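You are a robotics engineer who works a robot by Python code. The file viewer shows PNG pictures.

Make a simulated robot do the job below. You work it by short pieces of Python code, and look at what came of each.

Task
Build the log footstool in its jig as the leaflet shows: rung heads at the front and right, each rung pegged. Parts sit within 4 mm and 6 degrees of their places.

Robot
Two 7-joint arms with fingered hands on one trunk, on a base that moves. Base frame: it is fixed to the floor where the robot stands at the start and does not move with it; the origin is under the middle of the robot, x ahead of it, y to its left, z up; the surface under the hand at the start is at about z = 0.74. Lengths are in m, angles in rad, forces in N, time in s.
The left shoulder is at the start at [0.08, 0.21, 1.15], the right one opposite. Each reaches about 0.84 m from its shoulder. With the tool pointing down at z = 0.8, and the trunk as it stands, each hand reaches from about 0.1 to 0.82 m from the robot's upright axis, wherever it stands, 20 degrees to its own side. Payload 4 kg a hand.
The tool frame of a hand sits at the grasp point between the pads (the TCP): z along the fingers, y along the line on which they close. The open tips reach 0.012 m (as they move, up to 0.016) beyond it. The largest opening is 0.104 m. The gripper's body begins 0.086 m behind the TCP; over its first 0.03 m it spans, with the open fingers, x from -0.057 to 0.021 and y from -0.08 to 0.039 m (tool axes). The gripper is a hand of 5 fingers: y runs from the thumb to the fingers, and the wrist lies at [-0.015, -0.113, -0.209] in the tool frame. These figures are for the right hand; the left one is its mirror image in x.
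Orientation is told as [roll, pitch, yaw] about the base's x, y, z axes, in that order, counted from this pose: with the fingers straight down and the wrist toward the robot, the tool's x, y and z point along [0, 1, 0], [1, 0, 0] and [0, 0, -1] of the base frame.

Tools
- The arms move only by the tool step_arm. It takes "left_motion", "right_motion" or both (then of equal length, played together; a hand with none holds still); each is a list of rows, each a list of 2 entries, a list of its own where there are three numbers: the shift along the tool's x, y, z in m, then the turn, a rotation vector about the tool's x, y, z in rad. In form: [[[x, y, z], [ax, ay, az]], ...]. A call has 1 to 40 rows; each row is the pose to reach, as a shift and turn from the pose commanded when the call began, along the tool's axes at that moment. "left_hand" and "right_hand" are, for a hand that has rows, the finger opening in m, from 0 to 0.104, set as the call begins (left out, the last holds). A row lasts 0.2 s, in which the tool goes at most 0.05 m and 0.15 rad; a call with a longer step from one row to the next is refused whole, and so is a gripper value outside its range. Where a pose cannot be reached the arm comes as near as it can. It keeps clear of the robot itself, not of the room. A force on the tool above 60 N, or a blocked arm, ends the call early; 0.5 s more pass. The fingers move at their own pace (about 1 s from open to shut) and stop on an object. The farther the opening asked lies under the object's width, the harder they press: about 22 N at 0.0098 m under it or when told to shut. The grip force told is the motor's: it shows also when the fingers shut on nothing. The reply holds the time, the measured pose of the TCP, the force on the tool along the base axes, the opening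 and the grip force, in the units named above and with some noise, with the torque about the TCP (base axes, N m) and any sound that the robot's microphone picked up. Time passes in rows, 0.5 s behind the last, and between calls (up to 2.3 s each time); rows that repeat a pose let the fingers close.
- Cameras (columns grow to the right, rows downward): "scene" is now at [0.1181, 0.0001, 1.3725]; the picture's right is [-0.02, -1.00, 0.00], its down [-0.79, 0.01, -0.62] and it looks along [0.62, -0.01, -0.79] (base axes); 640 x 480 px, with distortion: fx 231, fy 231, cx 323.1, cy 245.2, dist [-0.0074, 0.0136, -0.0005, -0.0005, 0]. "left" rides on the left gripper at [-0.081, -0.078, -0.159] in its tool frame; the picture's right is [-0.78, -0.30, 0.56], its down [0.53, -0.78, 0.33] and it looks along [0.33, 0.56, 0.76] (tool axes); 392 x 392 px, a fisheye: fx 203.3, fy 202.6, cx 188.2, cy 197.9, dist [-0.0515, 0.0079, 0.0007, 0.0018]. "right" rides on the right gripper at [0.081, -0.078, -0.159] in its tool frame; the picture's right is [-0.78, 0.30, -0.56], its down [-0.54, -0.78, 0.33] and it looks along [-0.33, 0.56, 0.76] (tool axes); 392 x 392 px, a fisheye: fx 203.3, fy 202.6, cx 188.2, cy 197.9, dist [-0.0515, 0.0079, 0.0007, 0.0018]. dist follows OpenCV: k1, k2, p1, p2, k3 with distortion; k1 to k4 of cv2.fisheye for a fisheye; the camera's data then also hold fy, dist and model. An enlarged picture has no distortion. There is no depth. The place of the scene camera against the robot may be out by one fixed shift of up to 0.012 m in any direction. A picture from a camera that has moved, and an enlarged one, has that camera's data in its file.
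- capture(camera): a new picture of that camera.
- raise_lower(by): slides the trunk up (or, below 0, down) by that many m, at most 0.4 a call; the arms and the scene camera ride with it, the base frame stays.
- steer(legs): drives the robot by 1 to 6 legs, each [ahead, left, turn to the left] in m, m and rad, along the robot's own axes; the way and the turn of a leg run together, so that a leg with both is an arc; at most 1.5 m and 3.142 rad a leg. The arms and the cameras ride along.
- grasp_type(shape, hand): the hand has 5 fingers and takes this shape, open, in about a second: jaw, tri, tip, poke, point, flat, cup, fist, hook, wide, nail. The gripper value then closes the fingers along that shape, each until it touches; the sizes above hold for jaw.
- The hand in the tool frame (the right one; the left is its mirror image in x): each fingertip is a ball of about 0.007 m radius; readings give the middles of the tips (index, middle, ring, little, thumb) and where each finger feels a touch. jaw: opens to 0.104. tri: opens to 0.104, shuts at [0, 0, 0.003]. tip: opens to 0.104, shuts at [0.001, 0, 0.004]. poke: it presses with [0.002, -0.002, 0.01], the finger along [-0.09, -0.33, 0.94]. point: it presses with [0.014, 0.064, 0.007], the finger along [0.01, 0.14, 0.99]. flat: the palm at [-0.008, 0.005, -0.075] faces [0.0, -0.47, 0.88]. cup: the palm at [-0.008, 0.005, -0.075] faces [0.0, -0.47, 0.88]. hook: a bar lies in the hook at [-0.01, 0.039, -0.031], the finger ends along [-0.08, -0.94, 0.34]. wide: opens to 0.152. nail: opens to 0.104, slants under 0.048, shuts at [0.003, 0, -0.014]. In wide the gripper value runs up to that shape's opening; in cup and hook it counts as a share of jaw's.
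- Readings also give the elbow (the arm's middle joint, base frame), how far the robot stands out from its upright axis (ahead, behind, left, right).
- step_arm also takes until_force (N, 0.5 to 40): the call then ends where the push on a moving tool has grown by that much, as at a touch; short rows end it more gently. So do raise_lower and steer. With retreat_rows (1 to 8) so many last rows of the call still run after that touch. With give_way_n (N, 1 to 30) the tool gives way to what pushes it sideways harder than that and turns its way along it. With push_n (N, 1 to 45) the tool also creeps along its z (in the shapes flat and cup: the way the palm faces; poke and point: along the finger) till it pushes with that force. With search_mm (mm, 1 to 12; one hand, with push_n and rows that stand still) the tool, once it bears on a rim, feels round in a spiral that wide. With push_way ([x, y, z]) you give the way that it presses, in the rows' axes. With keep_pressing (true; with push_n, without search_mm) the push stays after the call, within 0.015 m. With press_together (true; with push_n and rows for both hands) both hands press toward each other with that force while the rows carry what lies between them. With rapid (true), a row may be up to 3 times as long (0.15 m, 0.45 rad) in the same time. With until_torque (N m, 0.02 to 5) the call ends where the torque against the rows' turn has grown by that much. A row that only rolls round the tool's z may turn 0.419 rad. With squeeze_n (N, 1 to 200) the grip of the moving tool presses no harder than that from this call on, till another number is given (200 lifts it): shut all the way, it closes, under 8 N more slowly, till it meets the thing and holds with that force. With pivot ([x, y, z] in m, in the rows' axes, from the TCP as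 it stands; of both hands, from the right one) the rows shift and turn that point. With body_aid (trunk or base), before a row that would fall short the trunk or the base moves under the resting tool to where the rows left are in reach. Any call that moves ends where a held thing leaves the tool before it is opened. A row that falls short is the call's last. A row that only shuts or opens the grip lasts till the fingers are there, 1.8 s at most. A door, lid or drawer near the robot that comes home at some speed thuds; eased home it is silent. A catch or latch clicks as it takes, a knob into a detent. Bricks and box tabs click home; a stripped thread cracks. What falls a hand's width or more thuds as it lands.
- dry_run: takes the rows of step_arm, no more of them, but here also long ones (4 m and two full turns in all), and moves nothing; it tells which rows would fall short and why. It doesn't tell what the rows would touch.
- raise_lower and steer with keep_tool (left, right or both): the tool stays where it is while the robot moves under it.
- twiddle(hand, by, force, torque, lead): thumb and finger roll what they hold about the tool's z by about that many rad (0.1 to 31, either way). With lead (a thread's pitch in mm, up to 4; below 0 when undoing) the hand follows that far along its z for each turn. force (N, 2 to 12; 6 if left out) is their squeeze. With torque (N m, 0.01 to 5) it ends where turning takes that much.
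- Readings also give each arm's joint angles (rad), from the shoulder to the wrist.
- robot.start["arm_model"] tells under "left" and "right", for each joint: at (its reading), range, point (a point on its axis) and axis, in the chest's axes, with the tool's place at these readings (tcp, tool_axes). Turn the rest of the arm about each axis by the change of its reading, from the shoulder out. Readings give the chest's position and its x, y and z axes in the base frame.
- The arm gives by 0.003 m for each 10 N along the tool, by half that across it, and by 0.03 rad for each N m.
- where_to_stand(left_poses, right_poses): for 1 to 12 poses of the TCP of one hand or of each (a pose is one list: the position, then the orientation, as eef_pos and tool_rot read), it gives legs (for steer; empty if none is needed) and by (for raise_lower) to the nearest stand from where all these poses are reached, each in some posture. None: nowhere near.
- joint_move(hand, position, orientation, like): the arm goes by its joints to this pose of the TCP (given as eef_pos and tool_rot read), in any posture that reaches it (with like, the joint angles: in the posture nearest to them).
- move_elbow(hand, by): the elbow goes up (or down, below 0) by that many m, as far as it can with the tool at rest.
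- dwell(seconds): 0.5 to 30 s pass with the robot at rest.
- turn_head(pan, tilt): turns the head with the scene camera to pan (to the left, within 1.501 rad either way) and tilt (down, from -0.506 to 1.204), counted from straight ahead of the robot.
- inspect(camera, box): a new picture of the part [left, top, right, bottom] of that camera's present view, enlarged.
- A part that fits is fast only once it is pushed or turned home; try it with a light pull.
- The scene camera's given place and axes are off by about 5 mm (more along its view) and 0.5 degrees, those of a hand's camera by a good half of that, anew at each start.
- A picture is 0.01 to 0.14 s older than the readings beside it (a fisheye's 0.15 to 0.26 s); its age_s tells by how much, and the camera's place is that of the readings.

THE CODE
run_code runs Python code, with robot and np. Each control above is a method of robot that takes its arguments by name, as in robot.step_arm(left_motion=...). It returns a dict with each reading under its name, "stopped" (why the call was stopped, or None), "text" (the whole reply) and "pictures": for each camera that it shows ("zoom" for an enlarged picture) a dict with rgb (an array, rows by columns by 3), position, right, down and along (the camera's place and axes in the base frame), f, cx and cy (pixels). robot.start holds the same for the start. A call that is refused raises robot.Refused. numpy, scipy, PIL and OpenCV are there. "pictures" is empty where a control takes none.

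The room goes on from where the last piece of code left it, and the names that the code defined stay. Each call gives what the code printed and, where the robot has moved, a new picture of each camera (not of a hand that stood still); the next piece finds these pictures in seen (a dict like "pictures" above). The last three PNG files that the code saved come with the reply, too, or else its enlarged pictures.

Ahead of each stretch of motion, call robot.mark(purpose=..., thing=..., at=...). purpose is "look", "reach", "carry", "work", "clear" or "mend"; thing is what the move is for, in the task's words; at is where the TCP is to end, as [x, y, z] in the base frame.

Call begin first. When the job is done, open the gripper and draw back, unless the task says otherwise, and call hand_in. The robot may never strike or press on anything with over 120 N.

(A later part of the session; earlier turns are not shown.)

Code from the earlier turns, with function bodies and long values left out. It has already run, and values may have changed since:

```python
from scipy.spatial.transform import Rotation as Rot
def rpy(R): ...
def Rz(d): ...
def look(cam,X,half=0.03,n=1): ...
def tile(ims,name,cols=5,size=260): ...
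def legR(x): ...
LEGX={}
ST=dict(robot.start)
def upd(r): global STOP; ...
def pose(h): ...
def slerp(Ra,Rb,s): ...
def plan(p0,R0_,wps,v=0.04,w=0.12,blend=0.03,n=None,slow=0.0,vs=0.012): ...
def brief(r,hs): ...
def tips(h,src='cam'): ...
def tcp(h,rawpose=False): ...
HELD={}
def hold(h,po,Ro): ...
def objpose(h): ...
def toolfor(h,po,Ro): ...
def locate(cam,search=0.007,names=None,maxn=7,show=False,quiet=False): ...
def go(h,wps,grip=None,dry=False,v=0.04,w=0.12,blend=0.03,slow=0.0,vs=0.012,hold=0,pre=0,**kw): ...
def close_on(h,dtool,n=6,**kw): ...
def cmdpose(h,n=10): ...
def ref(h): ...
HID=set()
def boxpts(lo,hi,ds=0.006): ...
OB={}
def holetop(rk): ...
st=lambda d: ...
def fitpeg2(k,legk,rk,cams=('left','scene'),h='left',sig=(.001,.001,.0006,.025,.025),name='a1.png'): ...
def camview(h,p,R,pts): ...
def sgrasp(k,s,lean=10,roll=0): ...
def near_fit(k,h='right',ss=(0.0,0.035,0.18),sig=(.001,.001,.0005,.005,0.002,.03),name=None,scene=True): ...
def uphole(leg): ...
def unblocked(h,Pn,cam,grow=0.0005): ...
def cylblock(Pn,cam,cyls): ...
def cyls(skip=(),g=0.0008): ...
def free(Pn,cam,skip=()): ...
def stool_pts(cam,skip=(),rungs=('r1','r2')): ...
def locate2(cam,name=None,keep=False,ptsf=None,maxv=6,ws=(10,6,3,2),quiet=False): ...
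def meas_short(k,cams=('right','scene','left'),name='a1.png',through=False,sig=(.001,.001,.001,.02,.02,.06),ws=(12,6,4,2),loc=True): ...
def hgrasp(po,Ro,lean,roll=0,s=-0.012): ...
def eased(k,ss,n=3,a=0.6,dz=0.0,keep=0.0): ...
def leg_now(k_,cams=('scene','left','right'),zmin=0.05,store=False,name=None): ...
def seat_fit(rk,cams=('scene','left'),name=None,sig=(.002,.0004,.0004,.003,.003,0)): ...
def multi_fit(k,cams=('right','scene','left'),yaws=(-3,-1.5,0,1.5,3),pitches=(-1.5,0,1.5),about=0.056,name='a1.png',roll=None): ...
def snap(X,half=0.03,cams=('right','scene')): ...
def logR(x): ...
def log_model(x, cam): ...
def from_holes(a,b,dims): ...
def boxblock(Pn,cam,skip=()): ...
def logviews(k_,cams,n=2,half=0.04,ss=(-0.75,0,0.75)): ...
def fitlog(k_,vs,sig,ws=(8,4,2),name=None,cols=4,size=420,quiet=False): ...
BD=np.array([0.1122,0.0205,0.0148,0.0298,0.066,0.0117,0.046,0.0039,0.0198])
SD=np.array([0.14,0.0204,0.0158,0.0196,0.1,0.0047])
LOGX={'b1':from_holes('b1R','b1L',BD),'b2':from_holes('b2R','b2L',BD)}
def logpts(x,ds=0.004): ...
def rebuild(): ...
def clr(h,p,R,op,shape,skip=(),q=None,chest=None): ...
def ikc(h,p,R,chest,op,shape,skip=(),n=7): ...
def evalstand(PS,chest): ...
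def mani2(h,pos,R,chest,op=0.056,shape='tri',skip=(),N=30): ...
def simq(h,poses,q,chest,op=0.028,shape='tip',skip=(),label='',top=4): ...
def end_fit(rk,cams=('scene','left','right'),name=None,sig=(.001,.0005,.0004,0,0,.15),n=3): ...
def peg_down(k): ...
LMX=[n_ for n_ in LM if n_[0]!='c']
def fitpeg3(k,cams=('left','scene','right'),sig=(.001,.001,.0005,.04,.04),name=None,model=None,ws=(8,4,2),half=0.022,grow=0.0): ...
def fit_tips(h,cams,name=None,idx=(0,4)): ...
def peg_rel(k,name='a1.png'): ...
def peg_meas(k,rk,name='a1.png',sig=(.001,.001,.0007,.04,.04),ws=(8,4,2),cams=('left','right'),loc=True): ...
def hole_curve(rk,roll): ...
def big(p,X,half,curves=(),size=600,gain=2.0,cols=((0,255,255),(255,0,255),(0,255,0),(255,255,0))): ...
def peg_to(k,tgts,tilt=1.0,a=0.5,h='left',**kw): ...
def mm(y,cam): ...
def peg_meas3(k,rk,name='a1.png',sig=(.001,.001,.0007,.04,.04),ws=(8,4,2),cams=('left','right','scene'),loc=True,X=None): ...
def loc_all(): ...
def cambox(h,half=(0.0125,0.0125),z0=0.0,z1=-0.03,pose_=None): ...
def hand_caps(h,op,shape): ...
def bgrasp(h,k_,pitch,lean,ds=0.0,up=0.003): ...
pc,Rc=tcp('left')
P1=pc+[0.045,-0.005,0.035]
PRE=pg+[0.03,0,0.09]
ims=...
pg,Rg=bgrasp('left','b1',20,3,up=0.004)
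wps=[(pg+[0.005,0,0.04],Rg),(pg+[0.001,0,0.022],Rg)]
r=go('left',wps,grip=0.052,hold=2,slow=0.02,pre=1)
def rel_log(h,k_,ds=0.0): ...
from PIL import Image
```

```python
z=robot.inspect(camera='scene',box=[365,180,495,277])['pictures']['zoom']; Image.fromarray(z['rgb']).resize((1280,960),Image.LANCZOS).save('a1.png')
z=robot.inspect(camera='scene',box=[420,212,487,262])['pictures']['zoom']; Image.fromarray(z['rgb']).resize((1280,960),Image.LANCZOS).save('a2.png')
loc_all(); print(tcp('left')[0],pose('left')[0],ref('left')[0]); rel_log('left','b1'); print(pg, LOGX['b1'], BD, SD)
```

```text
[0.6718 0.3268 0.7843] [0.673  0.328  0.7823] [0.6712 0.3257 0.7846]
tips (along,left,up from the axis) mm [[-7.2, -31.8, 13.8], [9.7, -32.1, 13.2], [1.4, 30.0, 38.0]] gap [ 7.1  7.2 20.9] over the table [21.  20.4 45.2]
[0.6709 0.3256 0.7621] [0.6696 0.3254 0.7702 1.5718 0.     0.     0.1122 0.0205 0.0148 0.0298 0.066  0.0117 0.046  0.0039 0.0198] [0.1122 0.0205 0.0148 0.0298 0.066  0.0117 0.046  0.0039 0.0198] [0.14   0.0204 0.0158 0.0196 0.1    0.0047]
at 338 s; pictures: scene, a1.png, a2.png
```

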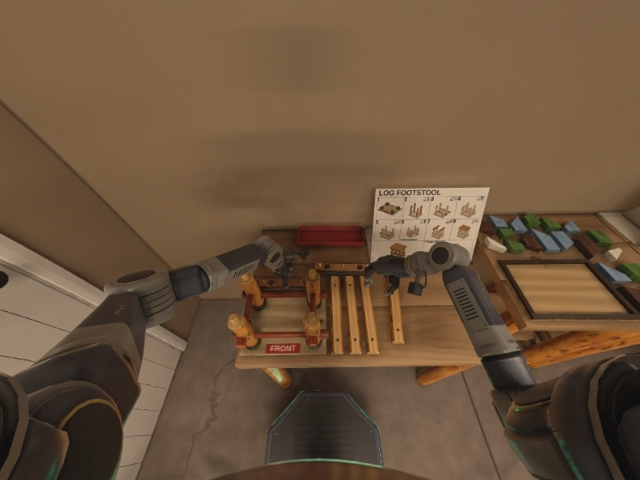

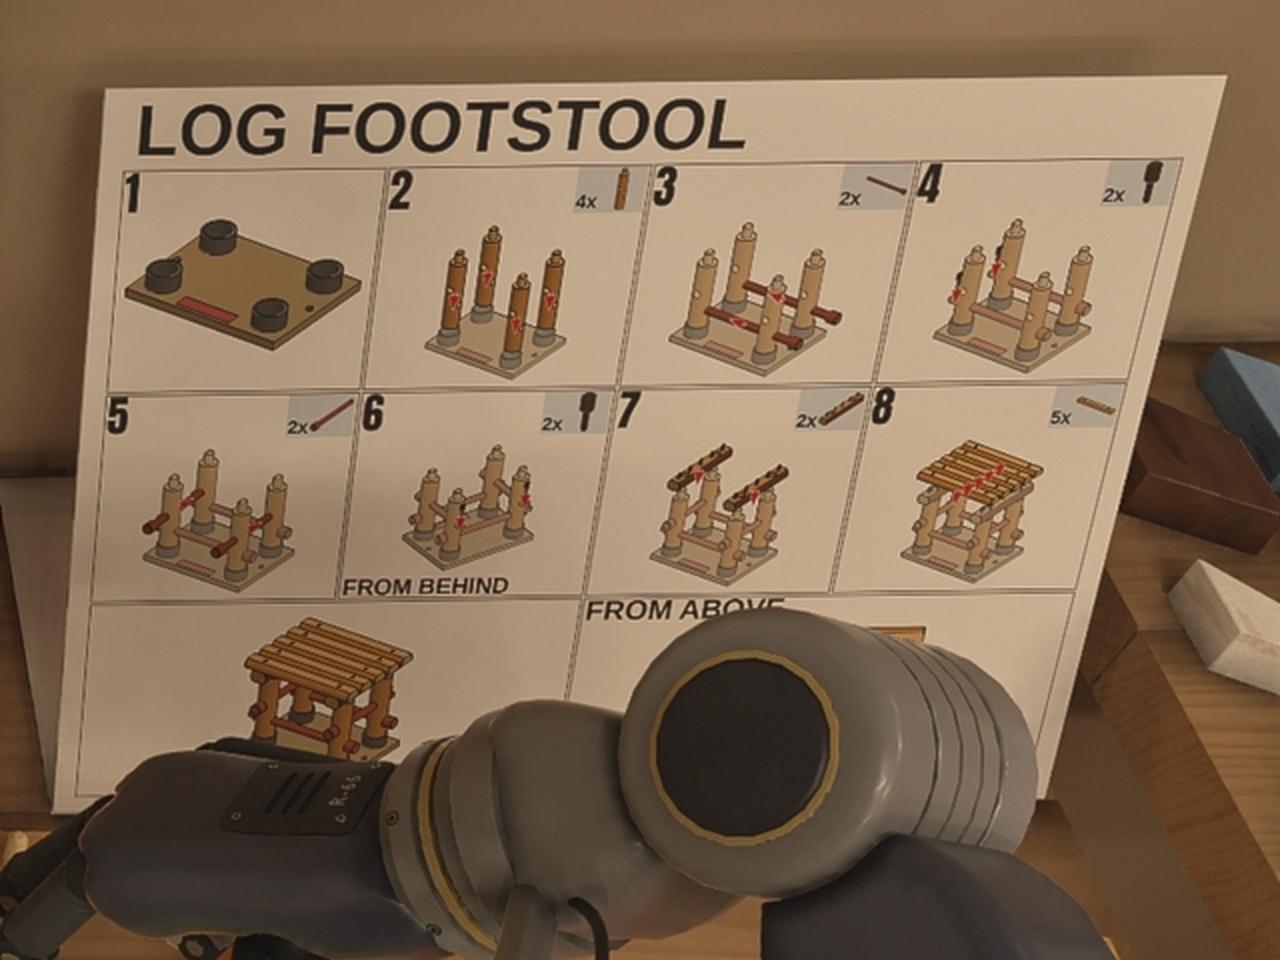

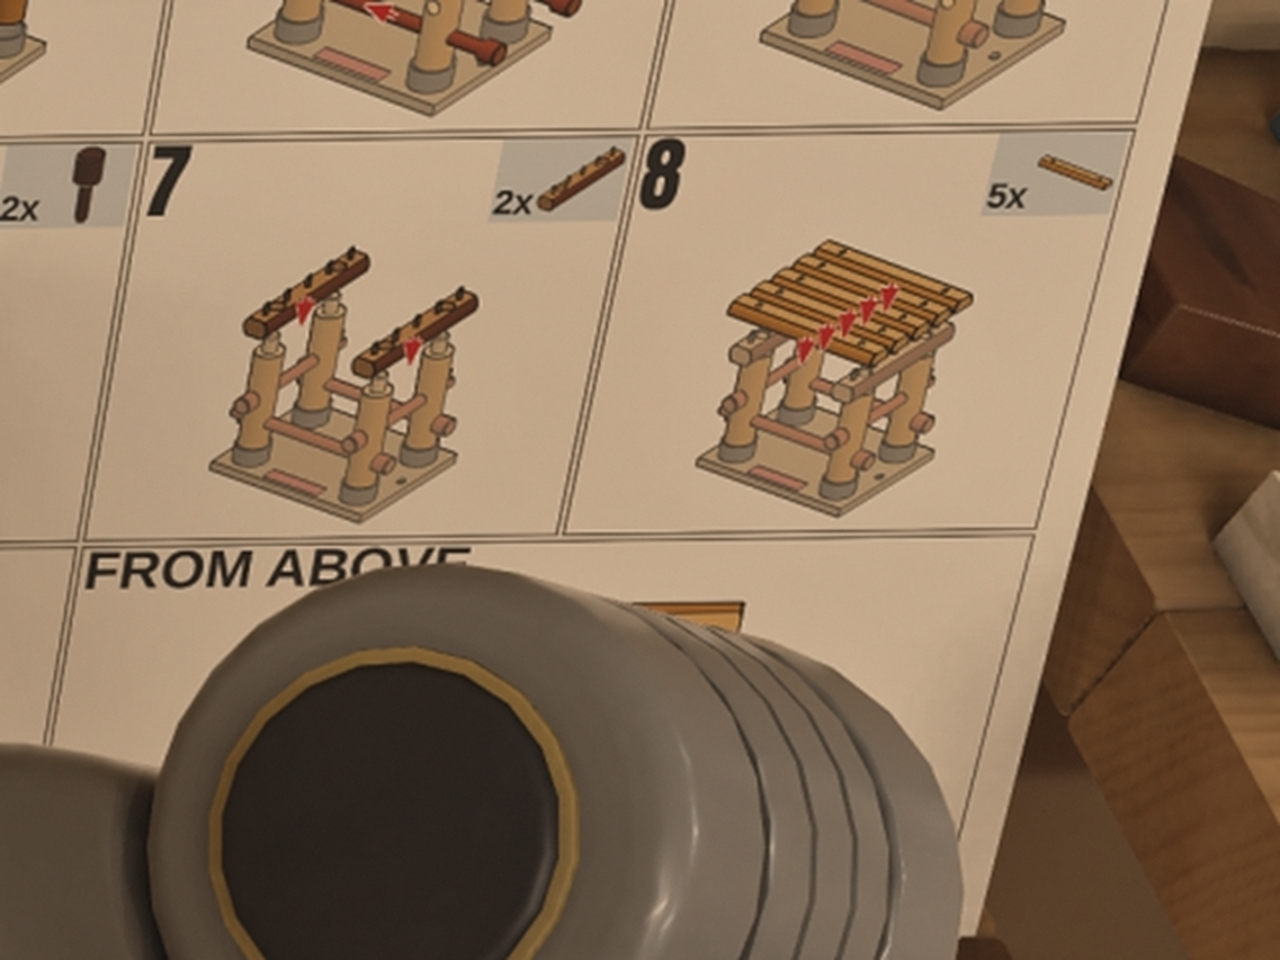

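```python
p0,R_=ref('left'); pt=p0+[0.0,-0.0005,-0.0195]
robot.mark(purpose='reach',thing='first bearer',at=[float(a) for a in pt])
r=go('left',[(pt,R_)],v=0.01,hold=1,until_force=4)
print(r['stopped'])
loc_all(); print(tcp('left')[0]); rel_log('left','b1')
```

```text
t 338.9 stopped: None
left tcp [0.672  0.3278 0.7645] [-3.  19.9  0. ] read [0.6731, 0.3277, 0.7628] F [0.6, -0.5, 1.2] M [0.02, -0.02, 0.01] w 0.0514 gf 0.1 
   q [0.346, 0.922, -1.705, 0.771, 0.976, -0.771, 0.719] el [0.4245, 0.5127, 1.1439] chest [0.1307, 0.2, 1.3229]
  > left joints allow a turn about the tool's z of: [0.873, -0.873]
None
[0.6721 0.3261 0.7662]
tips (along,left,up from the axis) mm [[-7.9, -32.1, -4.3], [9.0, -32.5, -4.8], [0.7, 29.7, 19.9]] gap [4.9 5.3 8.2] over the table [ 2.9  2.4 27.1]
at 339 s; pictures: scene, left, 7066_zoom.png, 7067_zoom.png, 7068_zoom.png
```

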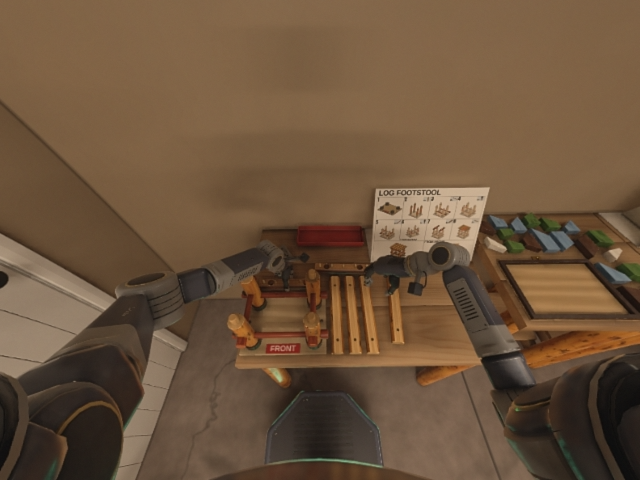

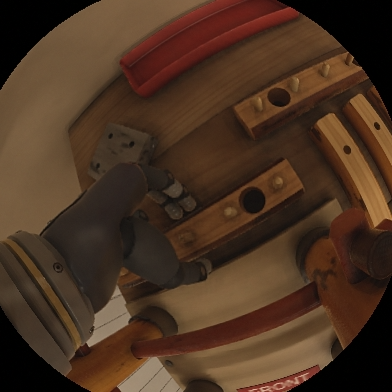

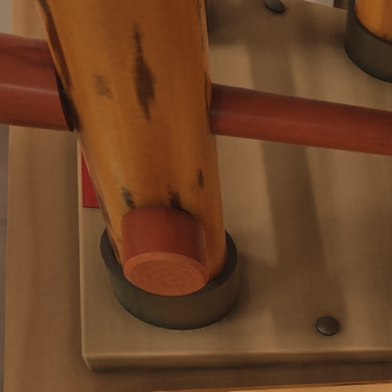

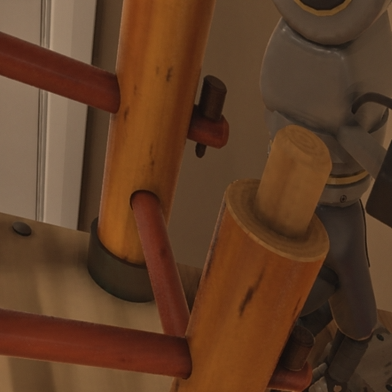

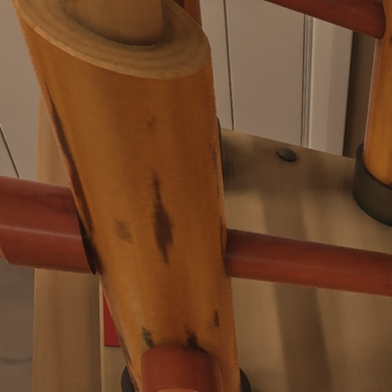

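```python
p0,R_=ref('left')
r=close_on('left',R_.T@np.array([0.0012,0,-0.0012]),n=4,squeeze_n=16)
print(r['text'])
HID.update(['b1L','b1R']) if isinstance(HID,set) else HID.extend(['b1L','b1R'])
loc_all(); print(tcp('left')[0]); 
vs=logviews('b1',['left','right','scene']); fitlog('b1',vs,[0.002,0.002,0.001,0.02,0.02,0.1],name='a1.png'); rel_log('left','b1')
```

```text
t 340.2 stopped: None
left tcp [0.6723 0.3272 0.7616] [-3. 20.  0.] read [0.673, 0.3256, 0.7614] F [-0.1, -0.4, 0.5] M [0.01, 0.01, -0.01] w 0.0369 gf 16.5 
   q [0.339, 0.92, -1.703, 0.764, 0.976, -0.768, 0.719] el [0.426, 0.5085, 1.1436] chest [0.1307, 0.2001, 1.3229]
  > left_touch: [[-0.0094, 0.0198, 0.0046], [0.0089, 0.0195, 0.0043], -, -, [-0.0004, -0.0205, 0.0025]]
  > left joints allow a turn about the tool's z of: [0.873, -0.873]
time_s: 340.2
left_eef_pos: [0.673, 0.3256, 0.7614]
left_tool_rot: [-0.053, 0.349, -0.001]
left_wrist_force: [-0.1, -0.4, 0.5]
left_mean force: [0.01, 0.04, -0.27]
left_moment: [0.01, 0.01, -0.01]
left_gripper_width: 0.0369
left_grasp_force: 16.5
left_shape: tri
left_fingertips: [[-0.0094, 0.0245, 0.0031], [0.0092, 0.0252, 0.004], [0.0247, -0.0067, -0.0579], [0.0355, -0.0079, -0.0634], [-0.0002, -0.0261, 0.0028]]
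left_touch: [[-0.0094, 0.0198, 0.0046], [0.0089, 0.0195, 0.0043], -, -, [-0.0004, -0.0205, 0.0025]]
left_joint angles: [0.339, 0.92, -1.703, 0.764, 0.976, -0.768, 0.719]
left_elbow: [0.426, 0.5085, 1.1436]
right_eef_pos: [0.5715, 0.0268, 0.9114]
right_tool_rot: [0.141, 0.0, 0.915]
right_wrist_force: [-0.5, -0.3, 0.5]
right_mean force: [-0.04, 0.03, 0.02]
right_moment: [0.01, 0.0, 0.0]
right_gripper_width: 0.0434
right_grasp_force: 0.1
right_shape: tri
right_fingertips: [[0.0089, 0.0291, 0.0036], [-0.0093, 0.0285, 0.0038], [-0.0249, -0.0071, -0.0558], [-0.0361, -0.0097, -0.0622], [0.0003, -0.0293, 0.0029]]
right_joint angles: [1.196, 0.52, -1.321, 1.576, 1.044, -1.304, -0.74]
right_elbow: [0.246, -0.1476, 1.0588]
left joints allow a turn about the tool's z of: [0.873, -0.873]
trunk travel left (down, up): [-0.698, 0.142]
robot x, y, heading: [0.1247, 0.1975, 0.007]
stands out: [0.616, 0.27, 0.373, 0.418]
chest position: [0.1307, 0.2001, 1.3229]
chest axes: [[1.0, 0.0062, -0.0026], [-0.0062, 1.0, 0.0003], [0.0026, -0.0003, 1.0]]
head pan, tilt: [-0.019, 0.901]
  NOT located left ['b2L', 's1b']
[0.6728 0.325  0.7633]
b1 [0.6684 0.3252 0.7707] ypr [90.19 -0.38 -0.19] q 0.67 
tips (along,left,up from the axis) mm [[-10.0, -26.5, -3.3], [8.5, -26.6, -5.5], [-0.5, 21.1, 13.6]] gap [-0.8 -0.3 -2.4] over the table [ 4.4  2.4 21.2]
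at 340 s; pictures: scene, left, a1.png
```

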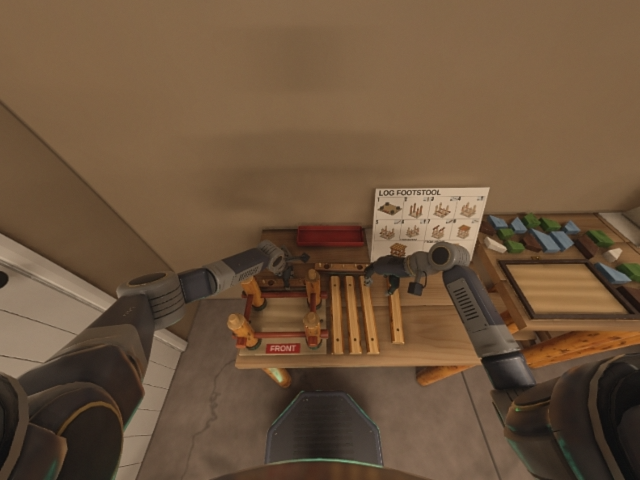

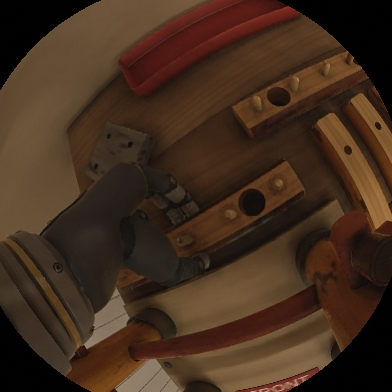

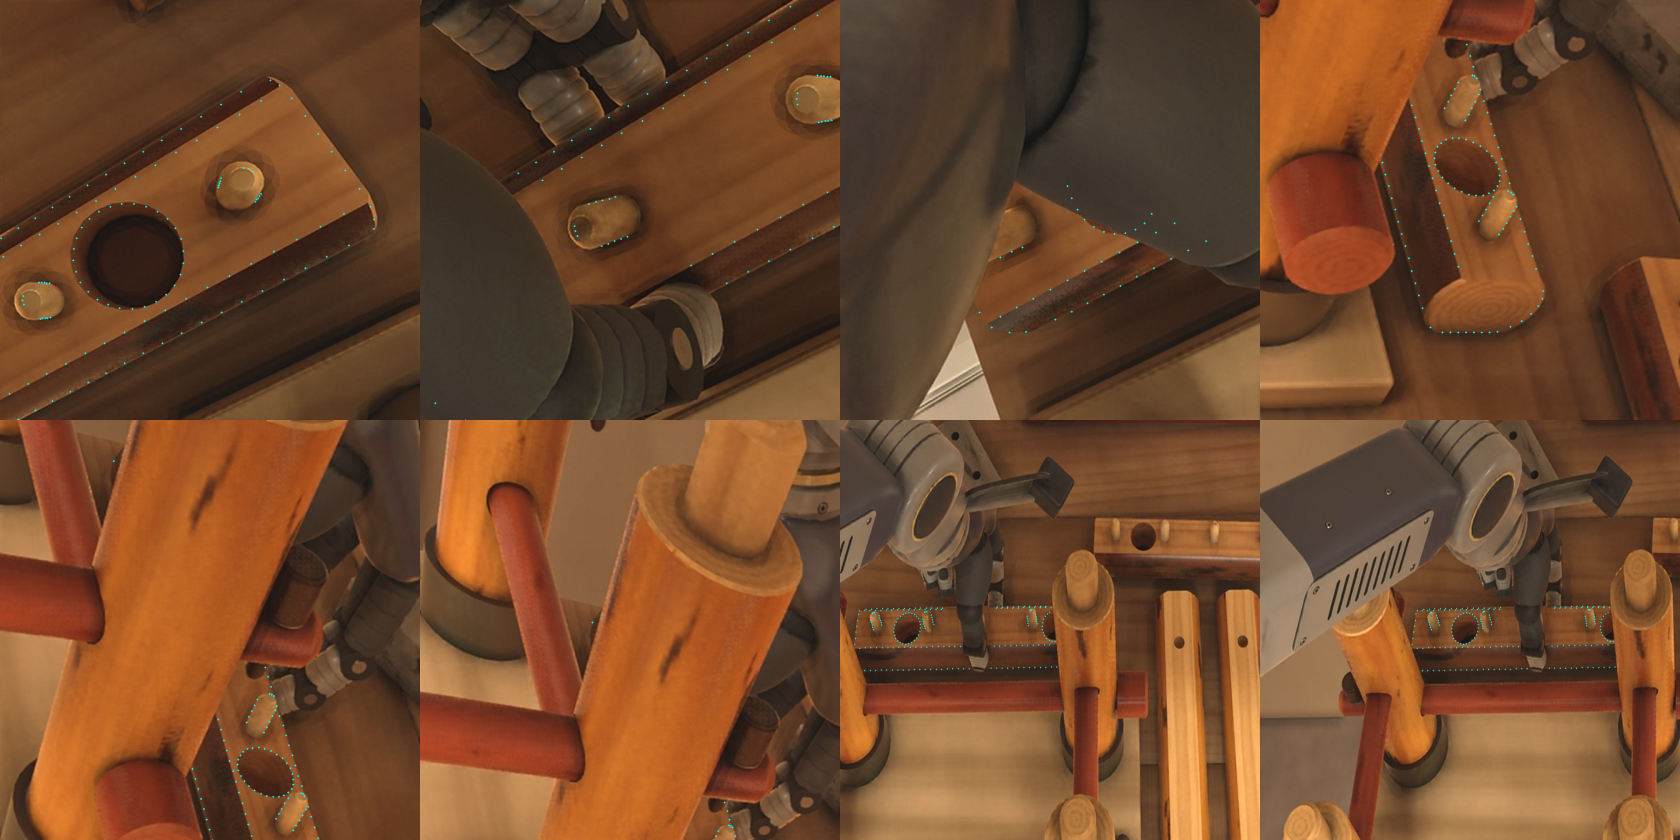

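```python
print(list(OB.keys())); print({k_:np.round(v_,4) for k_,v_ in LEGX.items()})
from scipy.spatial import cKDTree
def holdlog(h,k_):
    x=LOGX[k_]; hold(h,x[:3],logR(x))
def setlog(k_,p,R):
    x=LOGX[k_].copy(); x[:3]=p; x[3:6]=Rot.from_matrix(R).as_euler('ZYX'); LOGX[k_]=x; return x
def logclr(h,k_,poses,top=4,skip=()):
    x=LOGX[k_]; L=(logpts(x)-x[:3])@logR(x); res={}
    T={n:cKDTree(np.array(v_)[:,:3]) for n,v_ in OB.items() if n!=k_ and n not in skip}
    for i,(p,R) in enumerate(poses):
        W=p+R@HELD[h][0]+L@(R@HELD[h][1]).T
        for n,t in T.items():
            d_=t.query(W)[0].min()*1000
            if d_<res.get(n,(999,))[0]: res[n]=(round(d_,1),n,i)
    print('  held part',sorted(res.values())[:top])
holdlog('left','b1'); rebuild()
p0,R_=ref('left')
ph,Rh=toolfor('left',[0.5248,0.425,0.9744+0.042],np.eye(3))
wps=[(p0+[0.003,0,0.035],R_),(p0+[0.028,0,0.09],R_),(p0+[0.028,0.0,0.245],R_),(np.array([0.66,0.36,1.045]),slerp(R_,Rh,0.3)),(ph+[0,0,0.03],Rh),(ph,Rh)]
ps=plan(p0,R_,wps,v=0.035,w=0.11,slow=0.01); print(ph,rpy(Rh))
simq('left',ps,ST['left_joint angles'],ST['chest position'],0.04,'tri',('b1',),'carry',6); logclr('left','b1',ps)
go('left',wps,dry=True,v=0.035,w=0.11,slow=0.01)
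```

```text
['leg4', 'leg3', 'leg2', 'leg1', 'r1', 'r2', 'r3', 'r4', 'pFL', 'pBL', 'pFR', 'pBR', 'block', 'tray', 'table', 'wall', 'cBL', 'cFL', 'cBR', 'cFR', 'plate', 'leaflet', 'b1', 'b2', 's1', 's2', 's3', 's4', 's5']
{'leg4': array([0.4588, 0.2259, 0.7579, 0.0013, 0.0003, 0.0061, 0.0219, 0.187 , 0.2155, 0.0106, 0.0682, 0.1132, 0.0093]), 'leg3': array([ 0.5908,  0.226 ,  0.7579,  0.0001, -0.0024, -0.007 ,  0.0219,  0.187 ,  0.2155,  0.0106,  0.0682,  0.1132,  0.0093]), 'leg2': array([ 0.4581,  0.4246,  0.7577, -0.0026,  0.0025,  0.0015,  0.0219,  0.187 ,  0.2155,  0.0106,  0.0682,  0.1132,  0.0093]), 'leg1': array([ 0.5901,  0.4247,  0.7579,  0.0005, -0.0007, -0.0158,  0.0219,  0.187 ,  0.2155,  0.0106,  0.0682,  0.1132,  0.0093])}
[0.5245 0.4206 1.009 ] [-0.0638  0.3458 -1.5771]
carry 25 rows err 0.0001 margin 0.55 q [ 1.04  1.27 -1.62  1.74  1.54 -1.42 -0.86] el [0.34 0.67 1.24] [(13, 'table', 'tip1', 0), (23, 'plate', 'thumbtip', 0), (25, 'leg3', 'cam', 0), (26, 'leg1', 'forearm', 0), (37, 'block', 'finger1', 0), (37, 'r1', 'thenar', 0)]
  held part [(np.float64(10.5), 'table', 0), (np.float64(13.6), 'leg1', 24), (np.float64(13.7), 'leg2', 24), (np.float64(20.9), 'plate', 0)]
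25 rows; every row is in reach
at 340 s; pictures: scene
```

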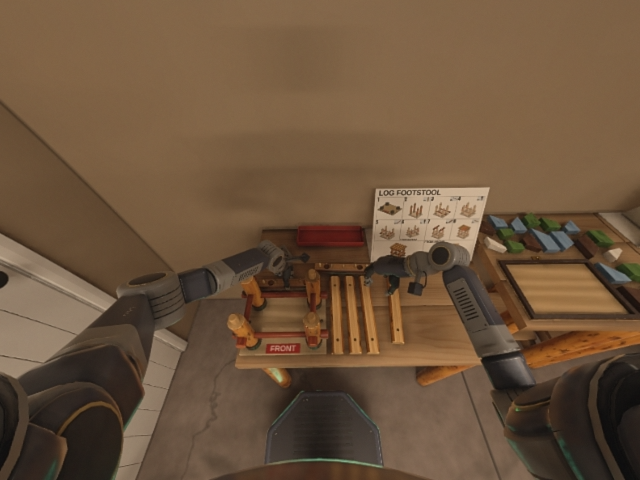

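```python
ph,Rh=toolfor('left',[0.5245,0.4248,0.9744+0.048],np.eye(3))
wps=[(p0+[0.003,0,0.035],R_),(p0+[0.028,0,0.09],R_),(p0+[0.028,0.0,0.245],R_),(np.array([0.66,0.36,1.048]),slerp(R_,Rh,0.3)),(ph+[0,0,0.028],Rh),(ph,Rh)]
robot.mark(purpose='carry',thing='first bearer',at=[float(a) for a in ph])
r=go('left',wps,v=0.035,w=0.11,slow=0.01,hold=2)
print(r['stopped'])
setlog('b1',*objpose('left')); loc_all(); setlog('b1',*objpose('left')); print(LOGX['b1'][:3],np.degrees(LOGX['b1'][3:6]))
vs=logviews('b1',['left','right','scene']); fitlog('b1',vs,[0.002,0.002,0.002,0.03,0.05,0.1],ws=(14,8,4,2),name='a1.png'); rel_log('left','b1')
```

```text
t 345.8 stopped: None
left tcp [0.5264 0.421  1.0149] [ -4.2  20.1 -90.6] read [0.5269, 0.4204, 1.0144] F [-0.3, -0.5, -2.2] M [-0.01, 0.02, 0.01] w 0.0348 gf 16.2 
   q [1.012, 1.276, -1.6, 1.73, 1.538, -1.442, -0.846] el [0.3384, 0.669, 1.2392] chest [0.1313, 0.2006, 1.3246]
  > left_touch: [[-0.009, 0.0201, 0.0054], [0.0094, 0.0198, 0.0051], -, -, [-0.0003, -0.021, 0.0035]]
  > left joints allow a turn about the tool's z of: [2.618, -1.92]
None
[0.5261 0.4236 1.022 ] [-0.1223  0.4948  0.3859]
b1 [0.5257 0.4229 1.0222] ypr [-0.8   0.22  1.93] q 0.71 
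tips (along,left,up from the axis) mm [[-9.4, -25.2, -3.0], [9.1, -26.4, -5.0], [-0.4, 21.7, 12.8]] gap [-2.1 -0.7 -2.3] over the table [255.5 253.3 272.8]
at 346 s; pictures: scene, left, a1.png
```

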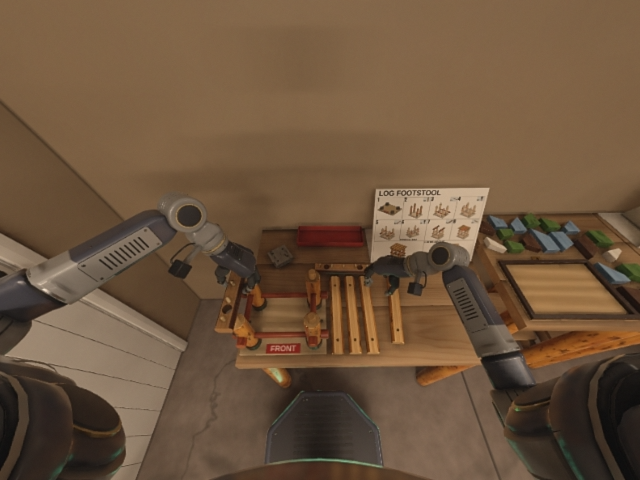

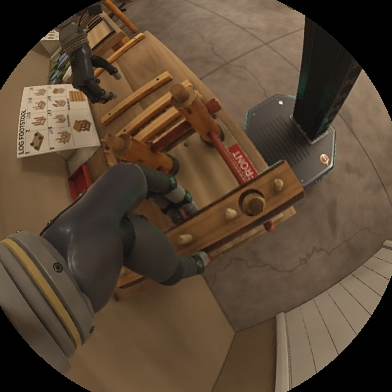

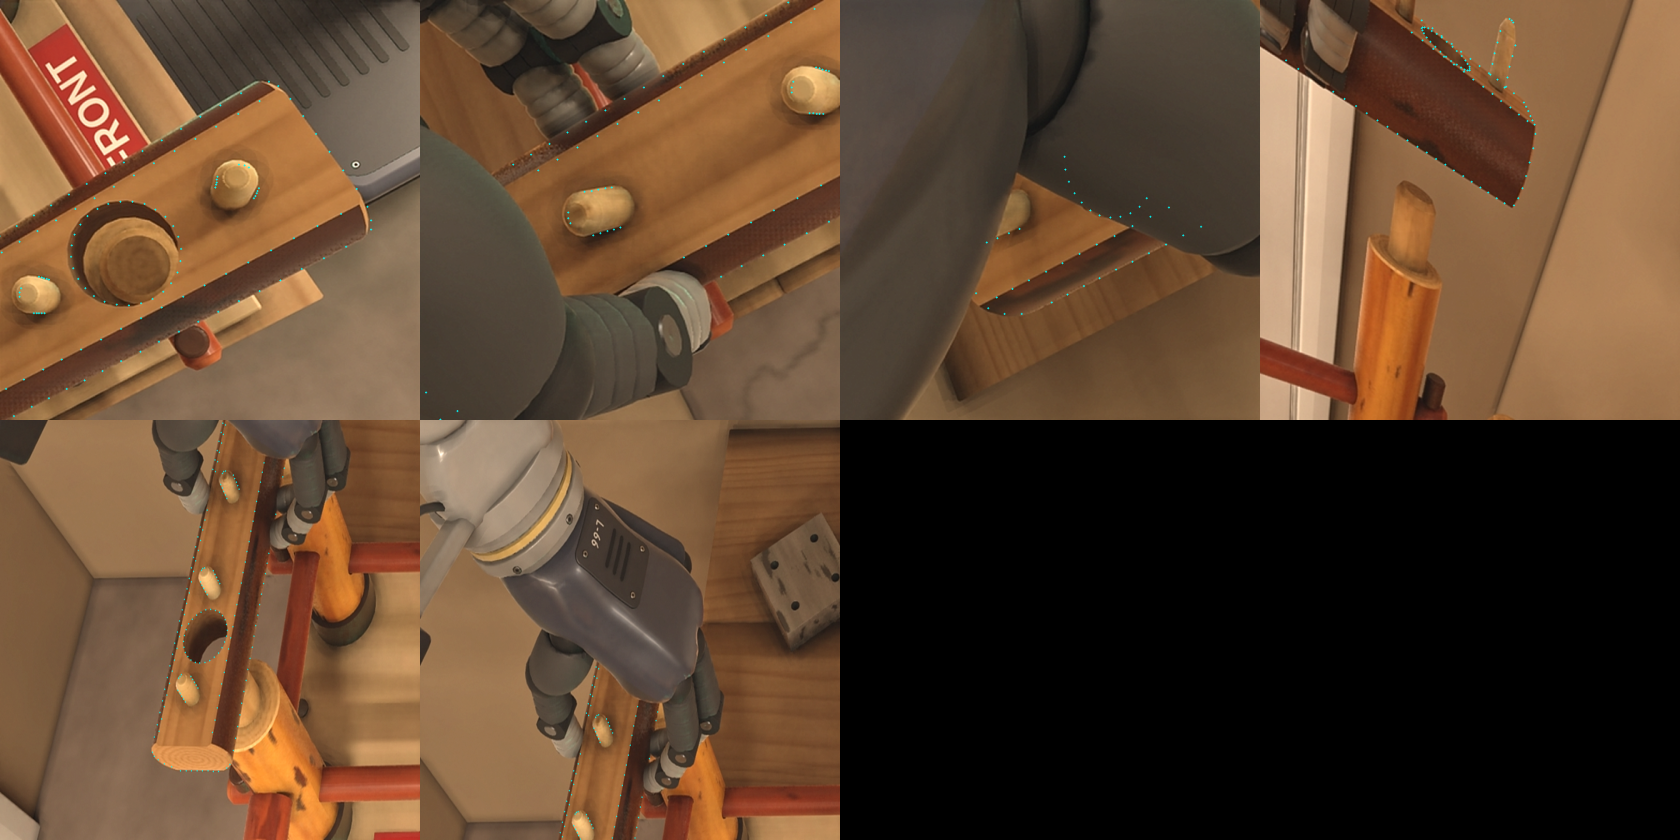

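```python
for k_ in ['leg1','leg2']: leg_now(k_,store=True)
def tenon(k_): x=LEGX[k_]; return x[:3]+legR(x)[:,2]*x[8]
def holes_vs(k_,legs):
    x=LOGX[k_]; R=logR(x)
    for s_,l_ in zip((-1,1),legs):
        hb=x[:3]+R@[s_*x[10],0,-x[9]]; print('  ',l_,'tenon top',tenon(l_),'hole mouth - tenon',((hb-tenon(l_))*1000).round(1))
holes_vs('b1',('leg2','leg1'))
v=look('left',tenon('leg2'),0.03,n=3); x=LOGX['b1']; R=logR(x); a=np.linspace(0,2*np.pi,40)
cc=lambda c,r_,R=np.eye(3): np.array(c)+r_*(np.outer(np.cos(a),R[:,0])+np.outer(np.sin(a),R[:,1]))
im=big(v,tenon('leg2'),0.028,[cc(tenon('leg2')-[0,0,0.002],0.0106),cc(x[:3]+R@[-x[10],0,-x[9]],x[11],R),cc(x[:3]+R@[-x[10],0,0],x[11],R)],size=800,gain=1.6); Image.fromarray(im).save('a1.png')
print(ref('left')[0],tcp('left')[0],pose('left')[0],cmdpose('left',8)[0])
```

```text
leg1 base-cup [-0.9  0.1] z 0.7578 tilt [ 0.41 -0.02] top-cup [-0.9 -1.4] 0.78
leg2 base-cup [-1.1 -0.6] z 0.7574 tilt [-0.18  0.24] top-cup [-0.2  0.1] 0.88
   leg2 tenon top [0.4587 0.4253 0.9729] hole mouth - tenon [ 0.9 -0.5 19.8]
   leg1 tenon top [0.5898 0.4238 0.9733] hole mouth - tenon [ 1.8 -0.7 18.9]
[0.5251 0.4195 1.0144] [0.5257 0.4193 1.0146] [0.5269 0.4204 1.0144] [0.5263 0.4206 1.0143]
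at 346 s; pictures: scene, a1.png
```

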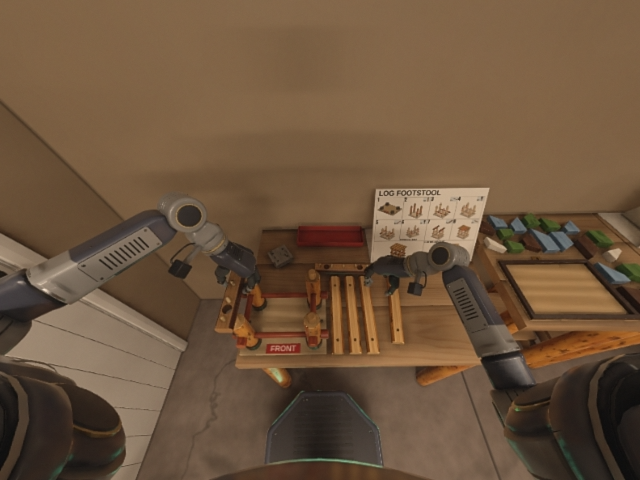

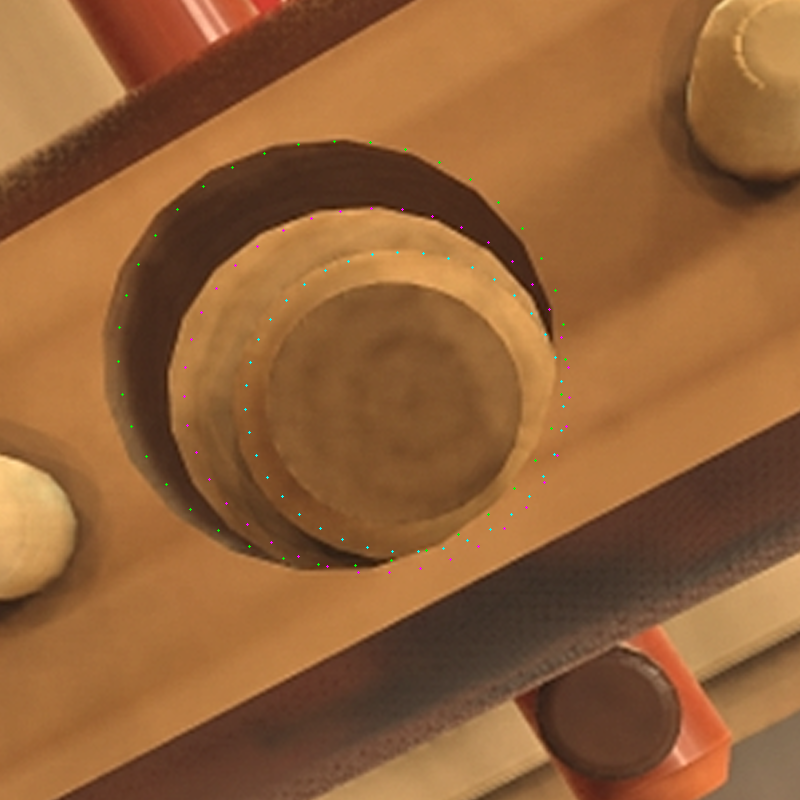

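```python
holdlog('left','b1')
mid=(tenon('leg1')+tenon('leg2'))/2; Ro=Rz(-0.5)
pa,Ra=toolfor('left',[mid[0],mid[1],0.9744+0.036],Ro); pb,_=toolfor('left',[mid[0],mid[1],0.9744-0.004],Ro)
robot.mark(purpose='carry',thing='first bearer',at=[float(a) for a in pb+[0,0,0.004]])
r=go('left',[(pa,Ra),(pb,Ra)],v=0.005,w=0.02,blend=0.004,hold=1,until_force=8)
print(r['stopped'])
loc_all(); setlog('b1',*objpose('left')); print(LOGX['b1'][:3],np.degrees(LOGX['b1'][3:6]))
vs=logviews('b1',['left','right','scene']); fitlog('b1',vs,[0.002,0.002,0.002,0.03,0.05,0.1],ws=(14,8,4,2),name='a1.png'); rel_log('left','b1'); holes_vs('b1',('leg2','leg1'))
```

```text
t 349.0 stopped: stopped in row 12 (left hand): the force on the tool changed by as much as was asked; the commanded pose now lies on the row's line, as far along as the tool got
left tcp [0.5253 0.4214 0.967 ] [ -3.8  18.3 -90. ] read [0.526, 0.4216, 0.9675] F [-0.5, 0.2, 0.5] M [0.02, 0.03, 0.0] w 0.0352 gf 16.4 
   q [1.045, 1.19, -1.686, 1.682, 1.473, -1.349, -0.916] el [0.3309, 0.6632, 1.214] chest [0.1304, 0.2012, 1.3216]
  > left_touch: [[-0.0095, 0.02, 0.0049], [0.0096, 0.0199, 0.005], -, -, [-0.0001, -0.0209, 0.0028]]
  > left joints allow a turn about the tool's z of: [2.618, -2.443]
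  > stopped in row 12 (left hand): the force on the tool changed by as much as was asked; the commanded pose now lies on the row's line, as far along as the tool got
stopped in row 12 (left hand): the force on the tool changed by as much as was asked; the commanded pose now lies on the row's line, as far along as the tool got
[0.5244 0.4242 0.9751] [-0.2797 -0.2     0.1638]
b1 [0.5247 0.4245 0.975 ] ypr [0.24 0.6  0.35] q 0.64 
tips (along,left,up from the axis) mm [[-9.6, -25.5, -2.9], [8.9, -25.7, -4.6], [-0.5, 21.4, 12.8]] gap [-1.8 -1.4 -2.6] over the table [209.  207.2 225. ]
   leg2 tenon top [0.4587 0.4253 0.9729] hole mouth - tenon [ -0.4  -0.9 -27. ]
   leg1 tenon top [0.5898 0.4238 0.9733] hole mouth - tenon [  0.5   1.2 -28.8]
at 349 s; pictures: scene, left, a1.png
```

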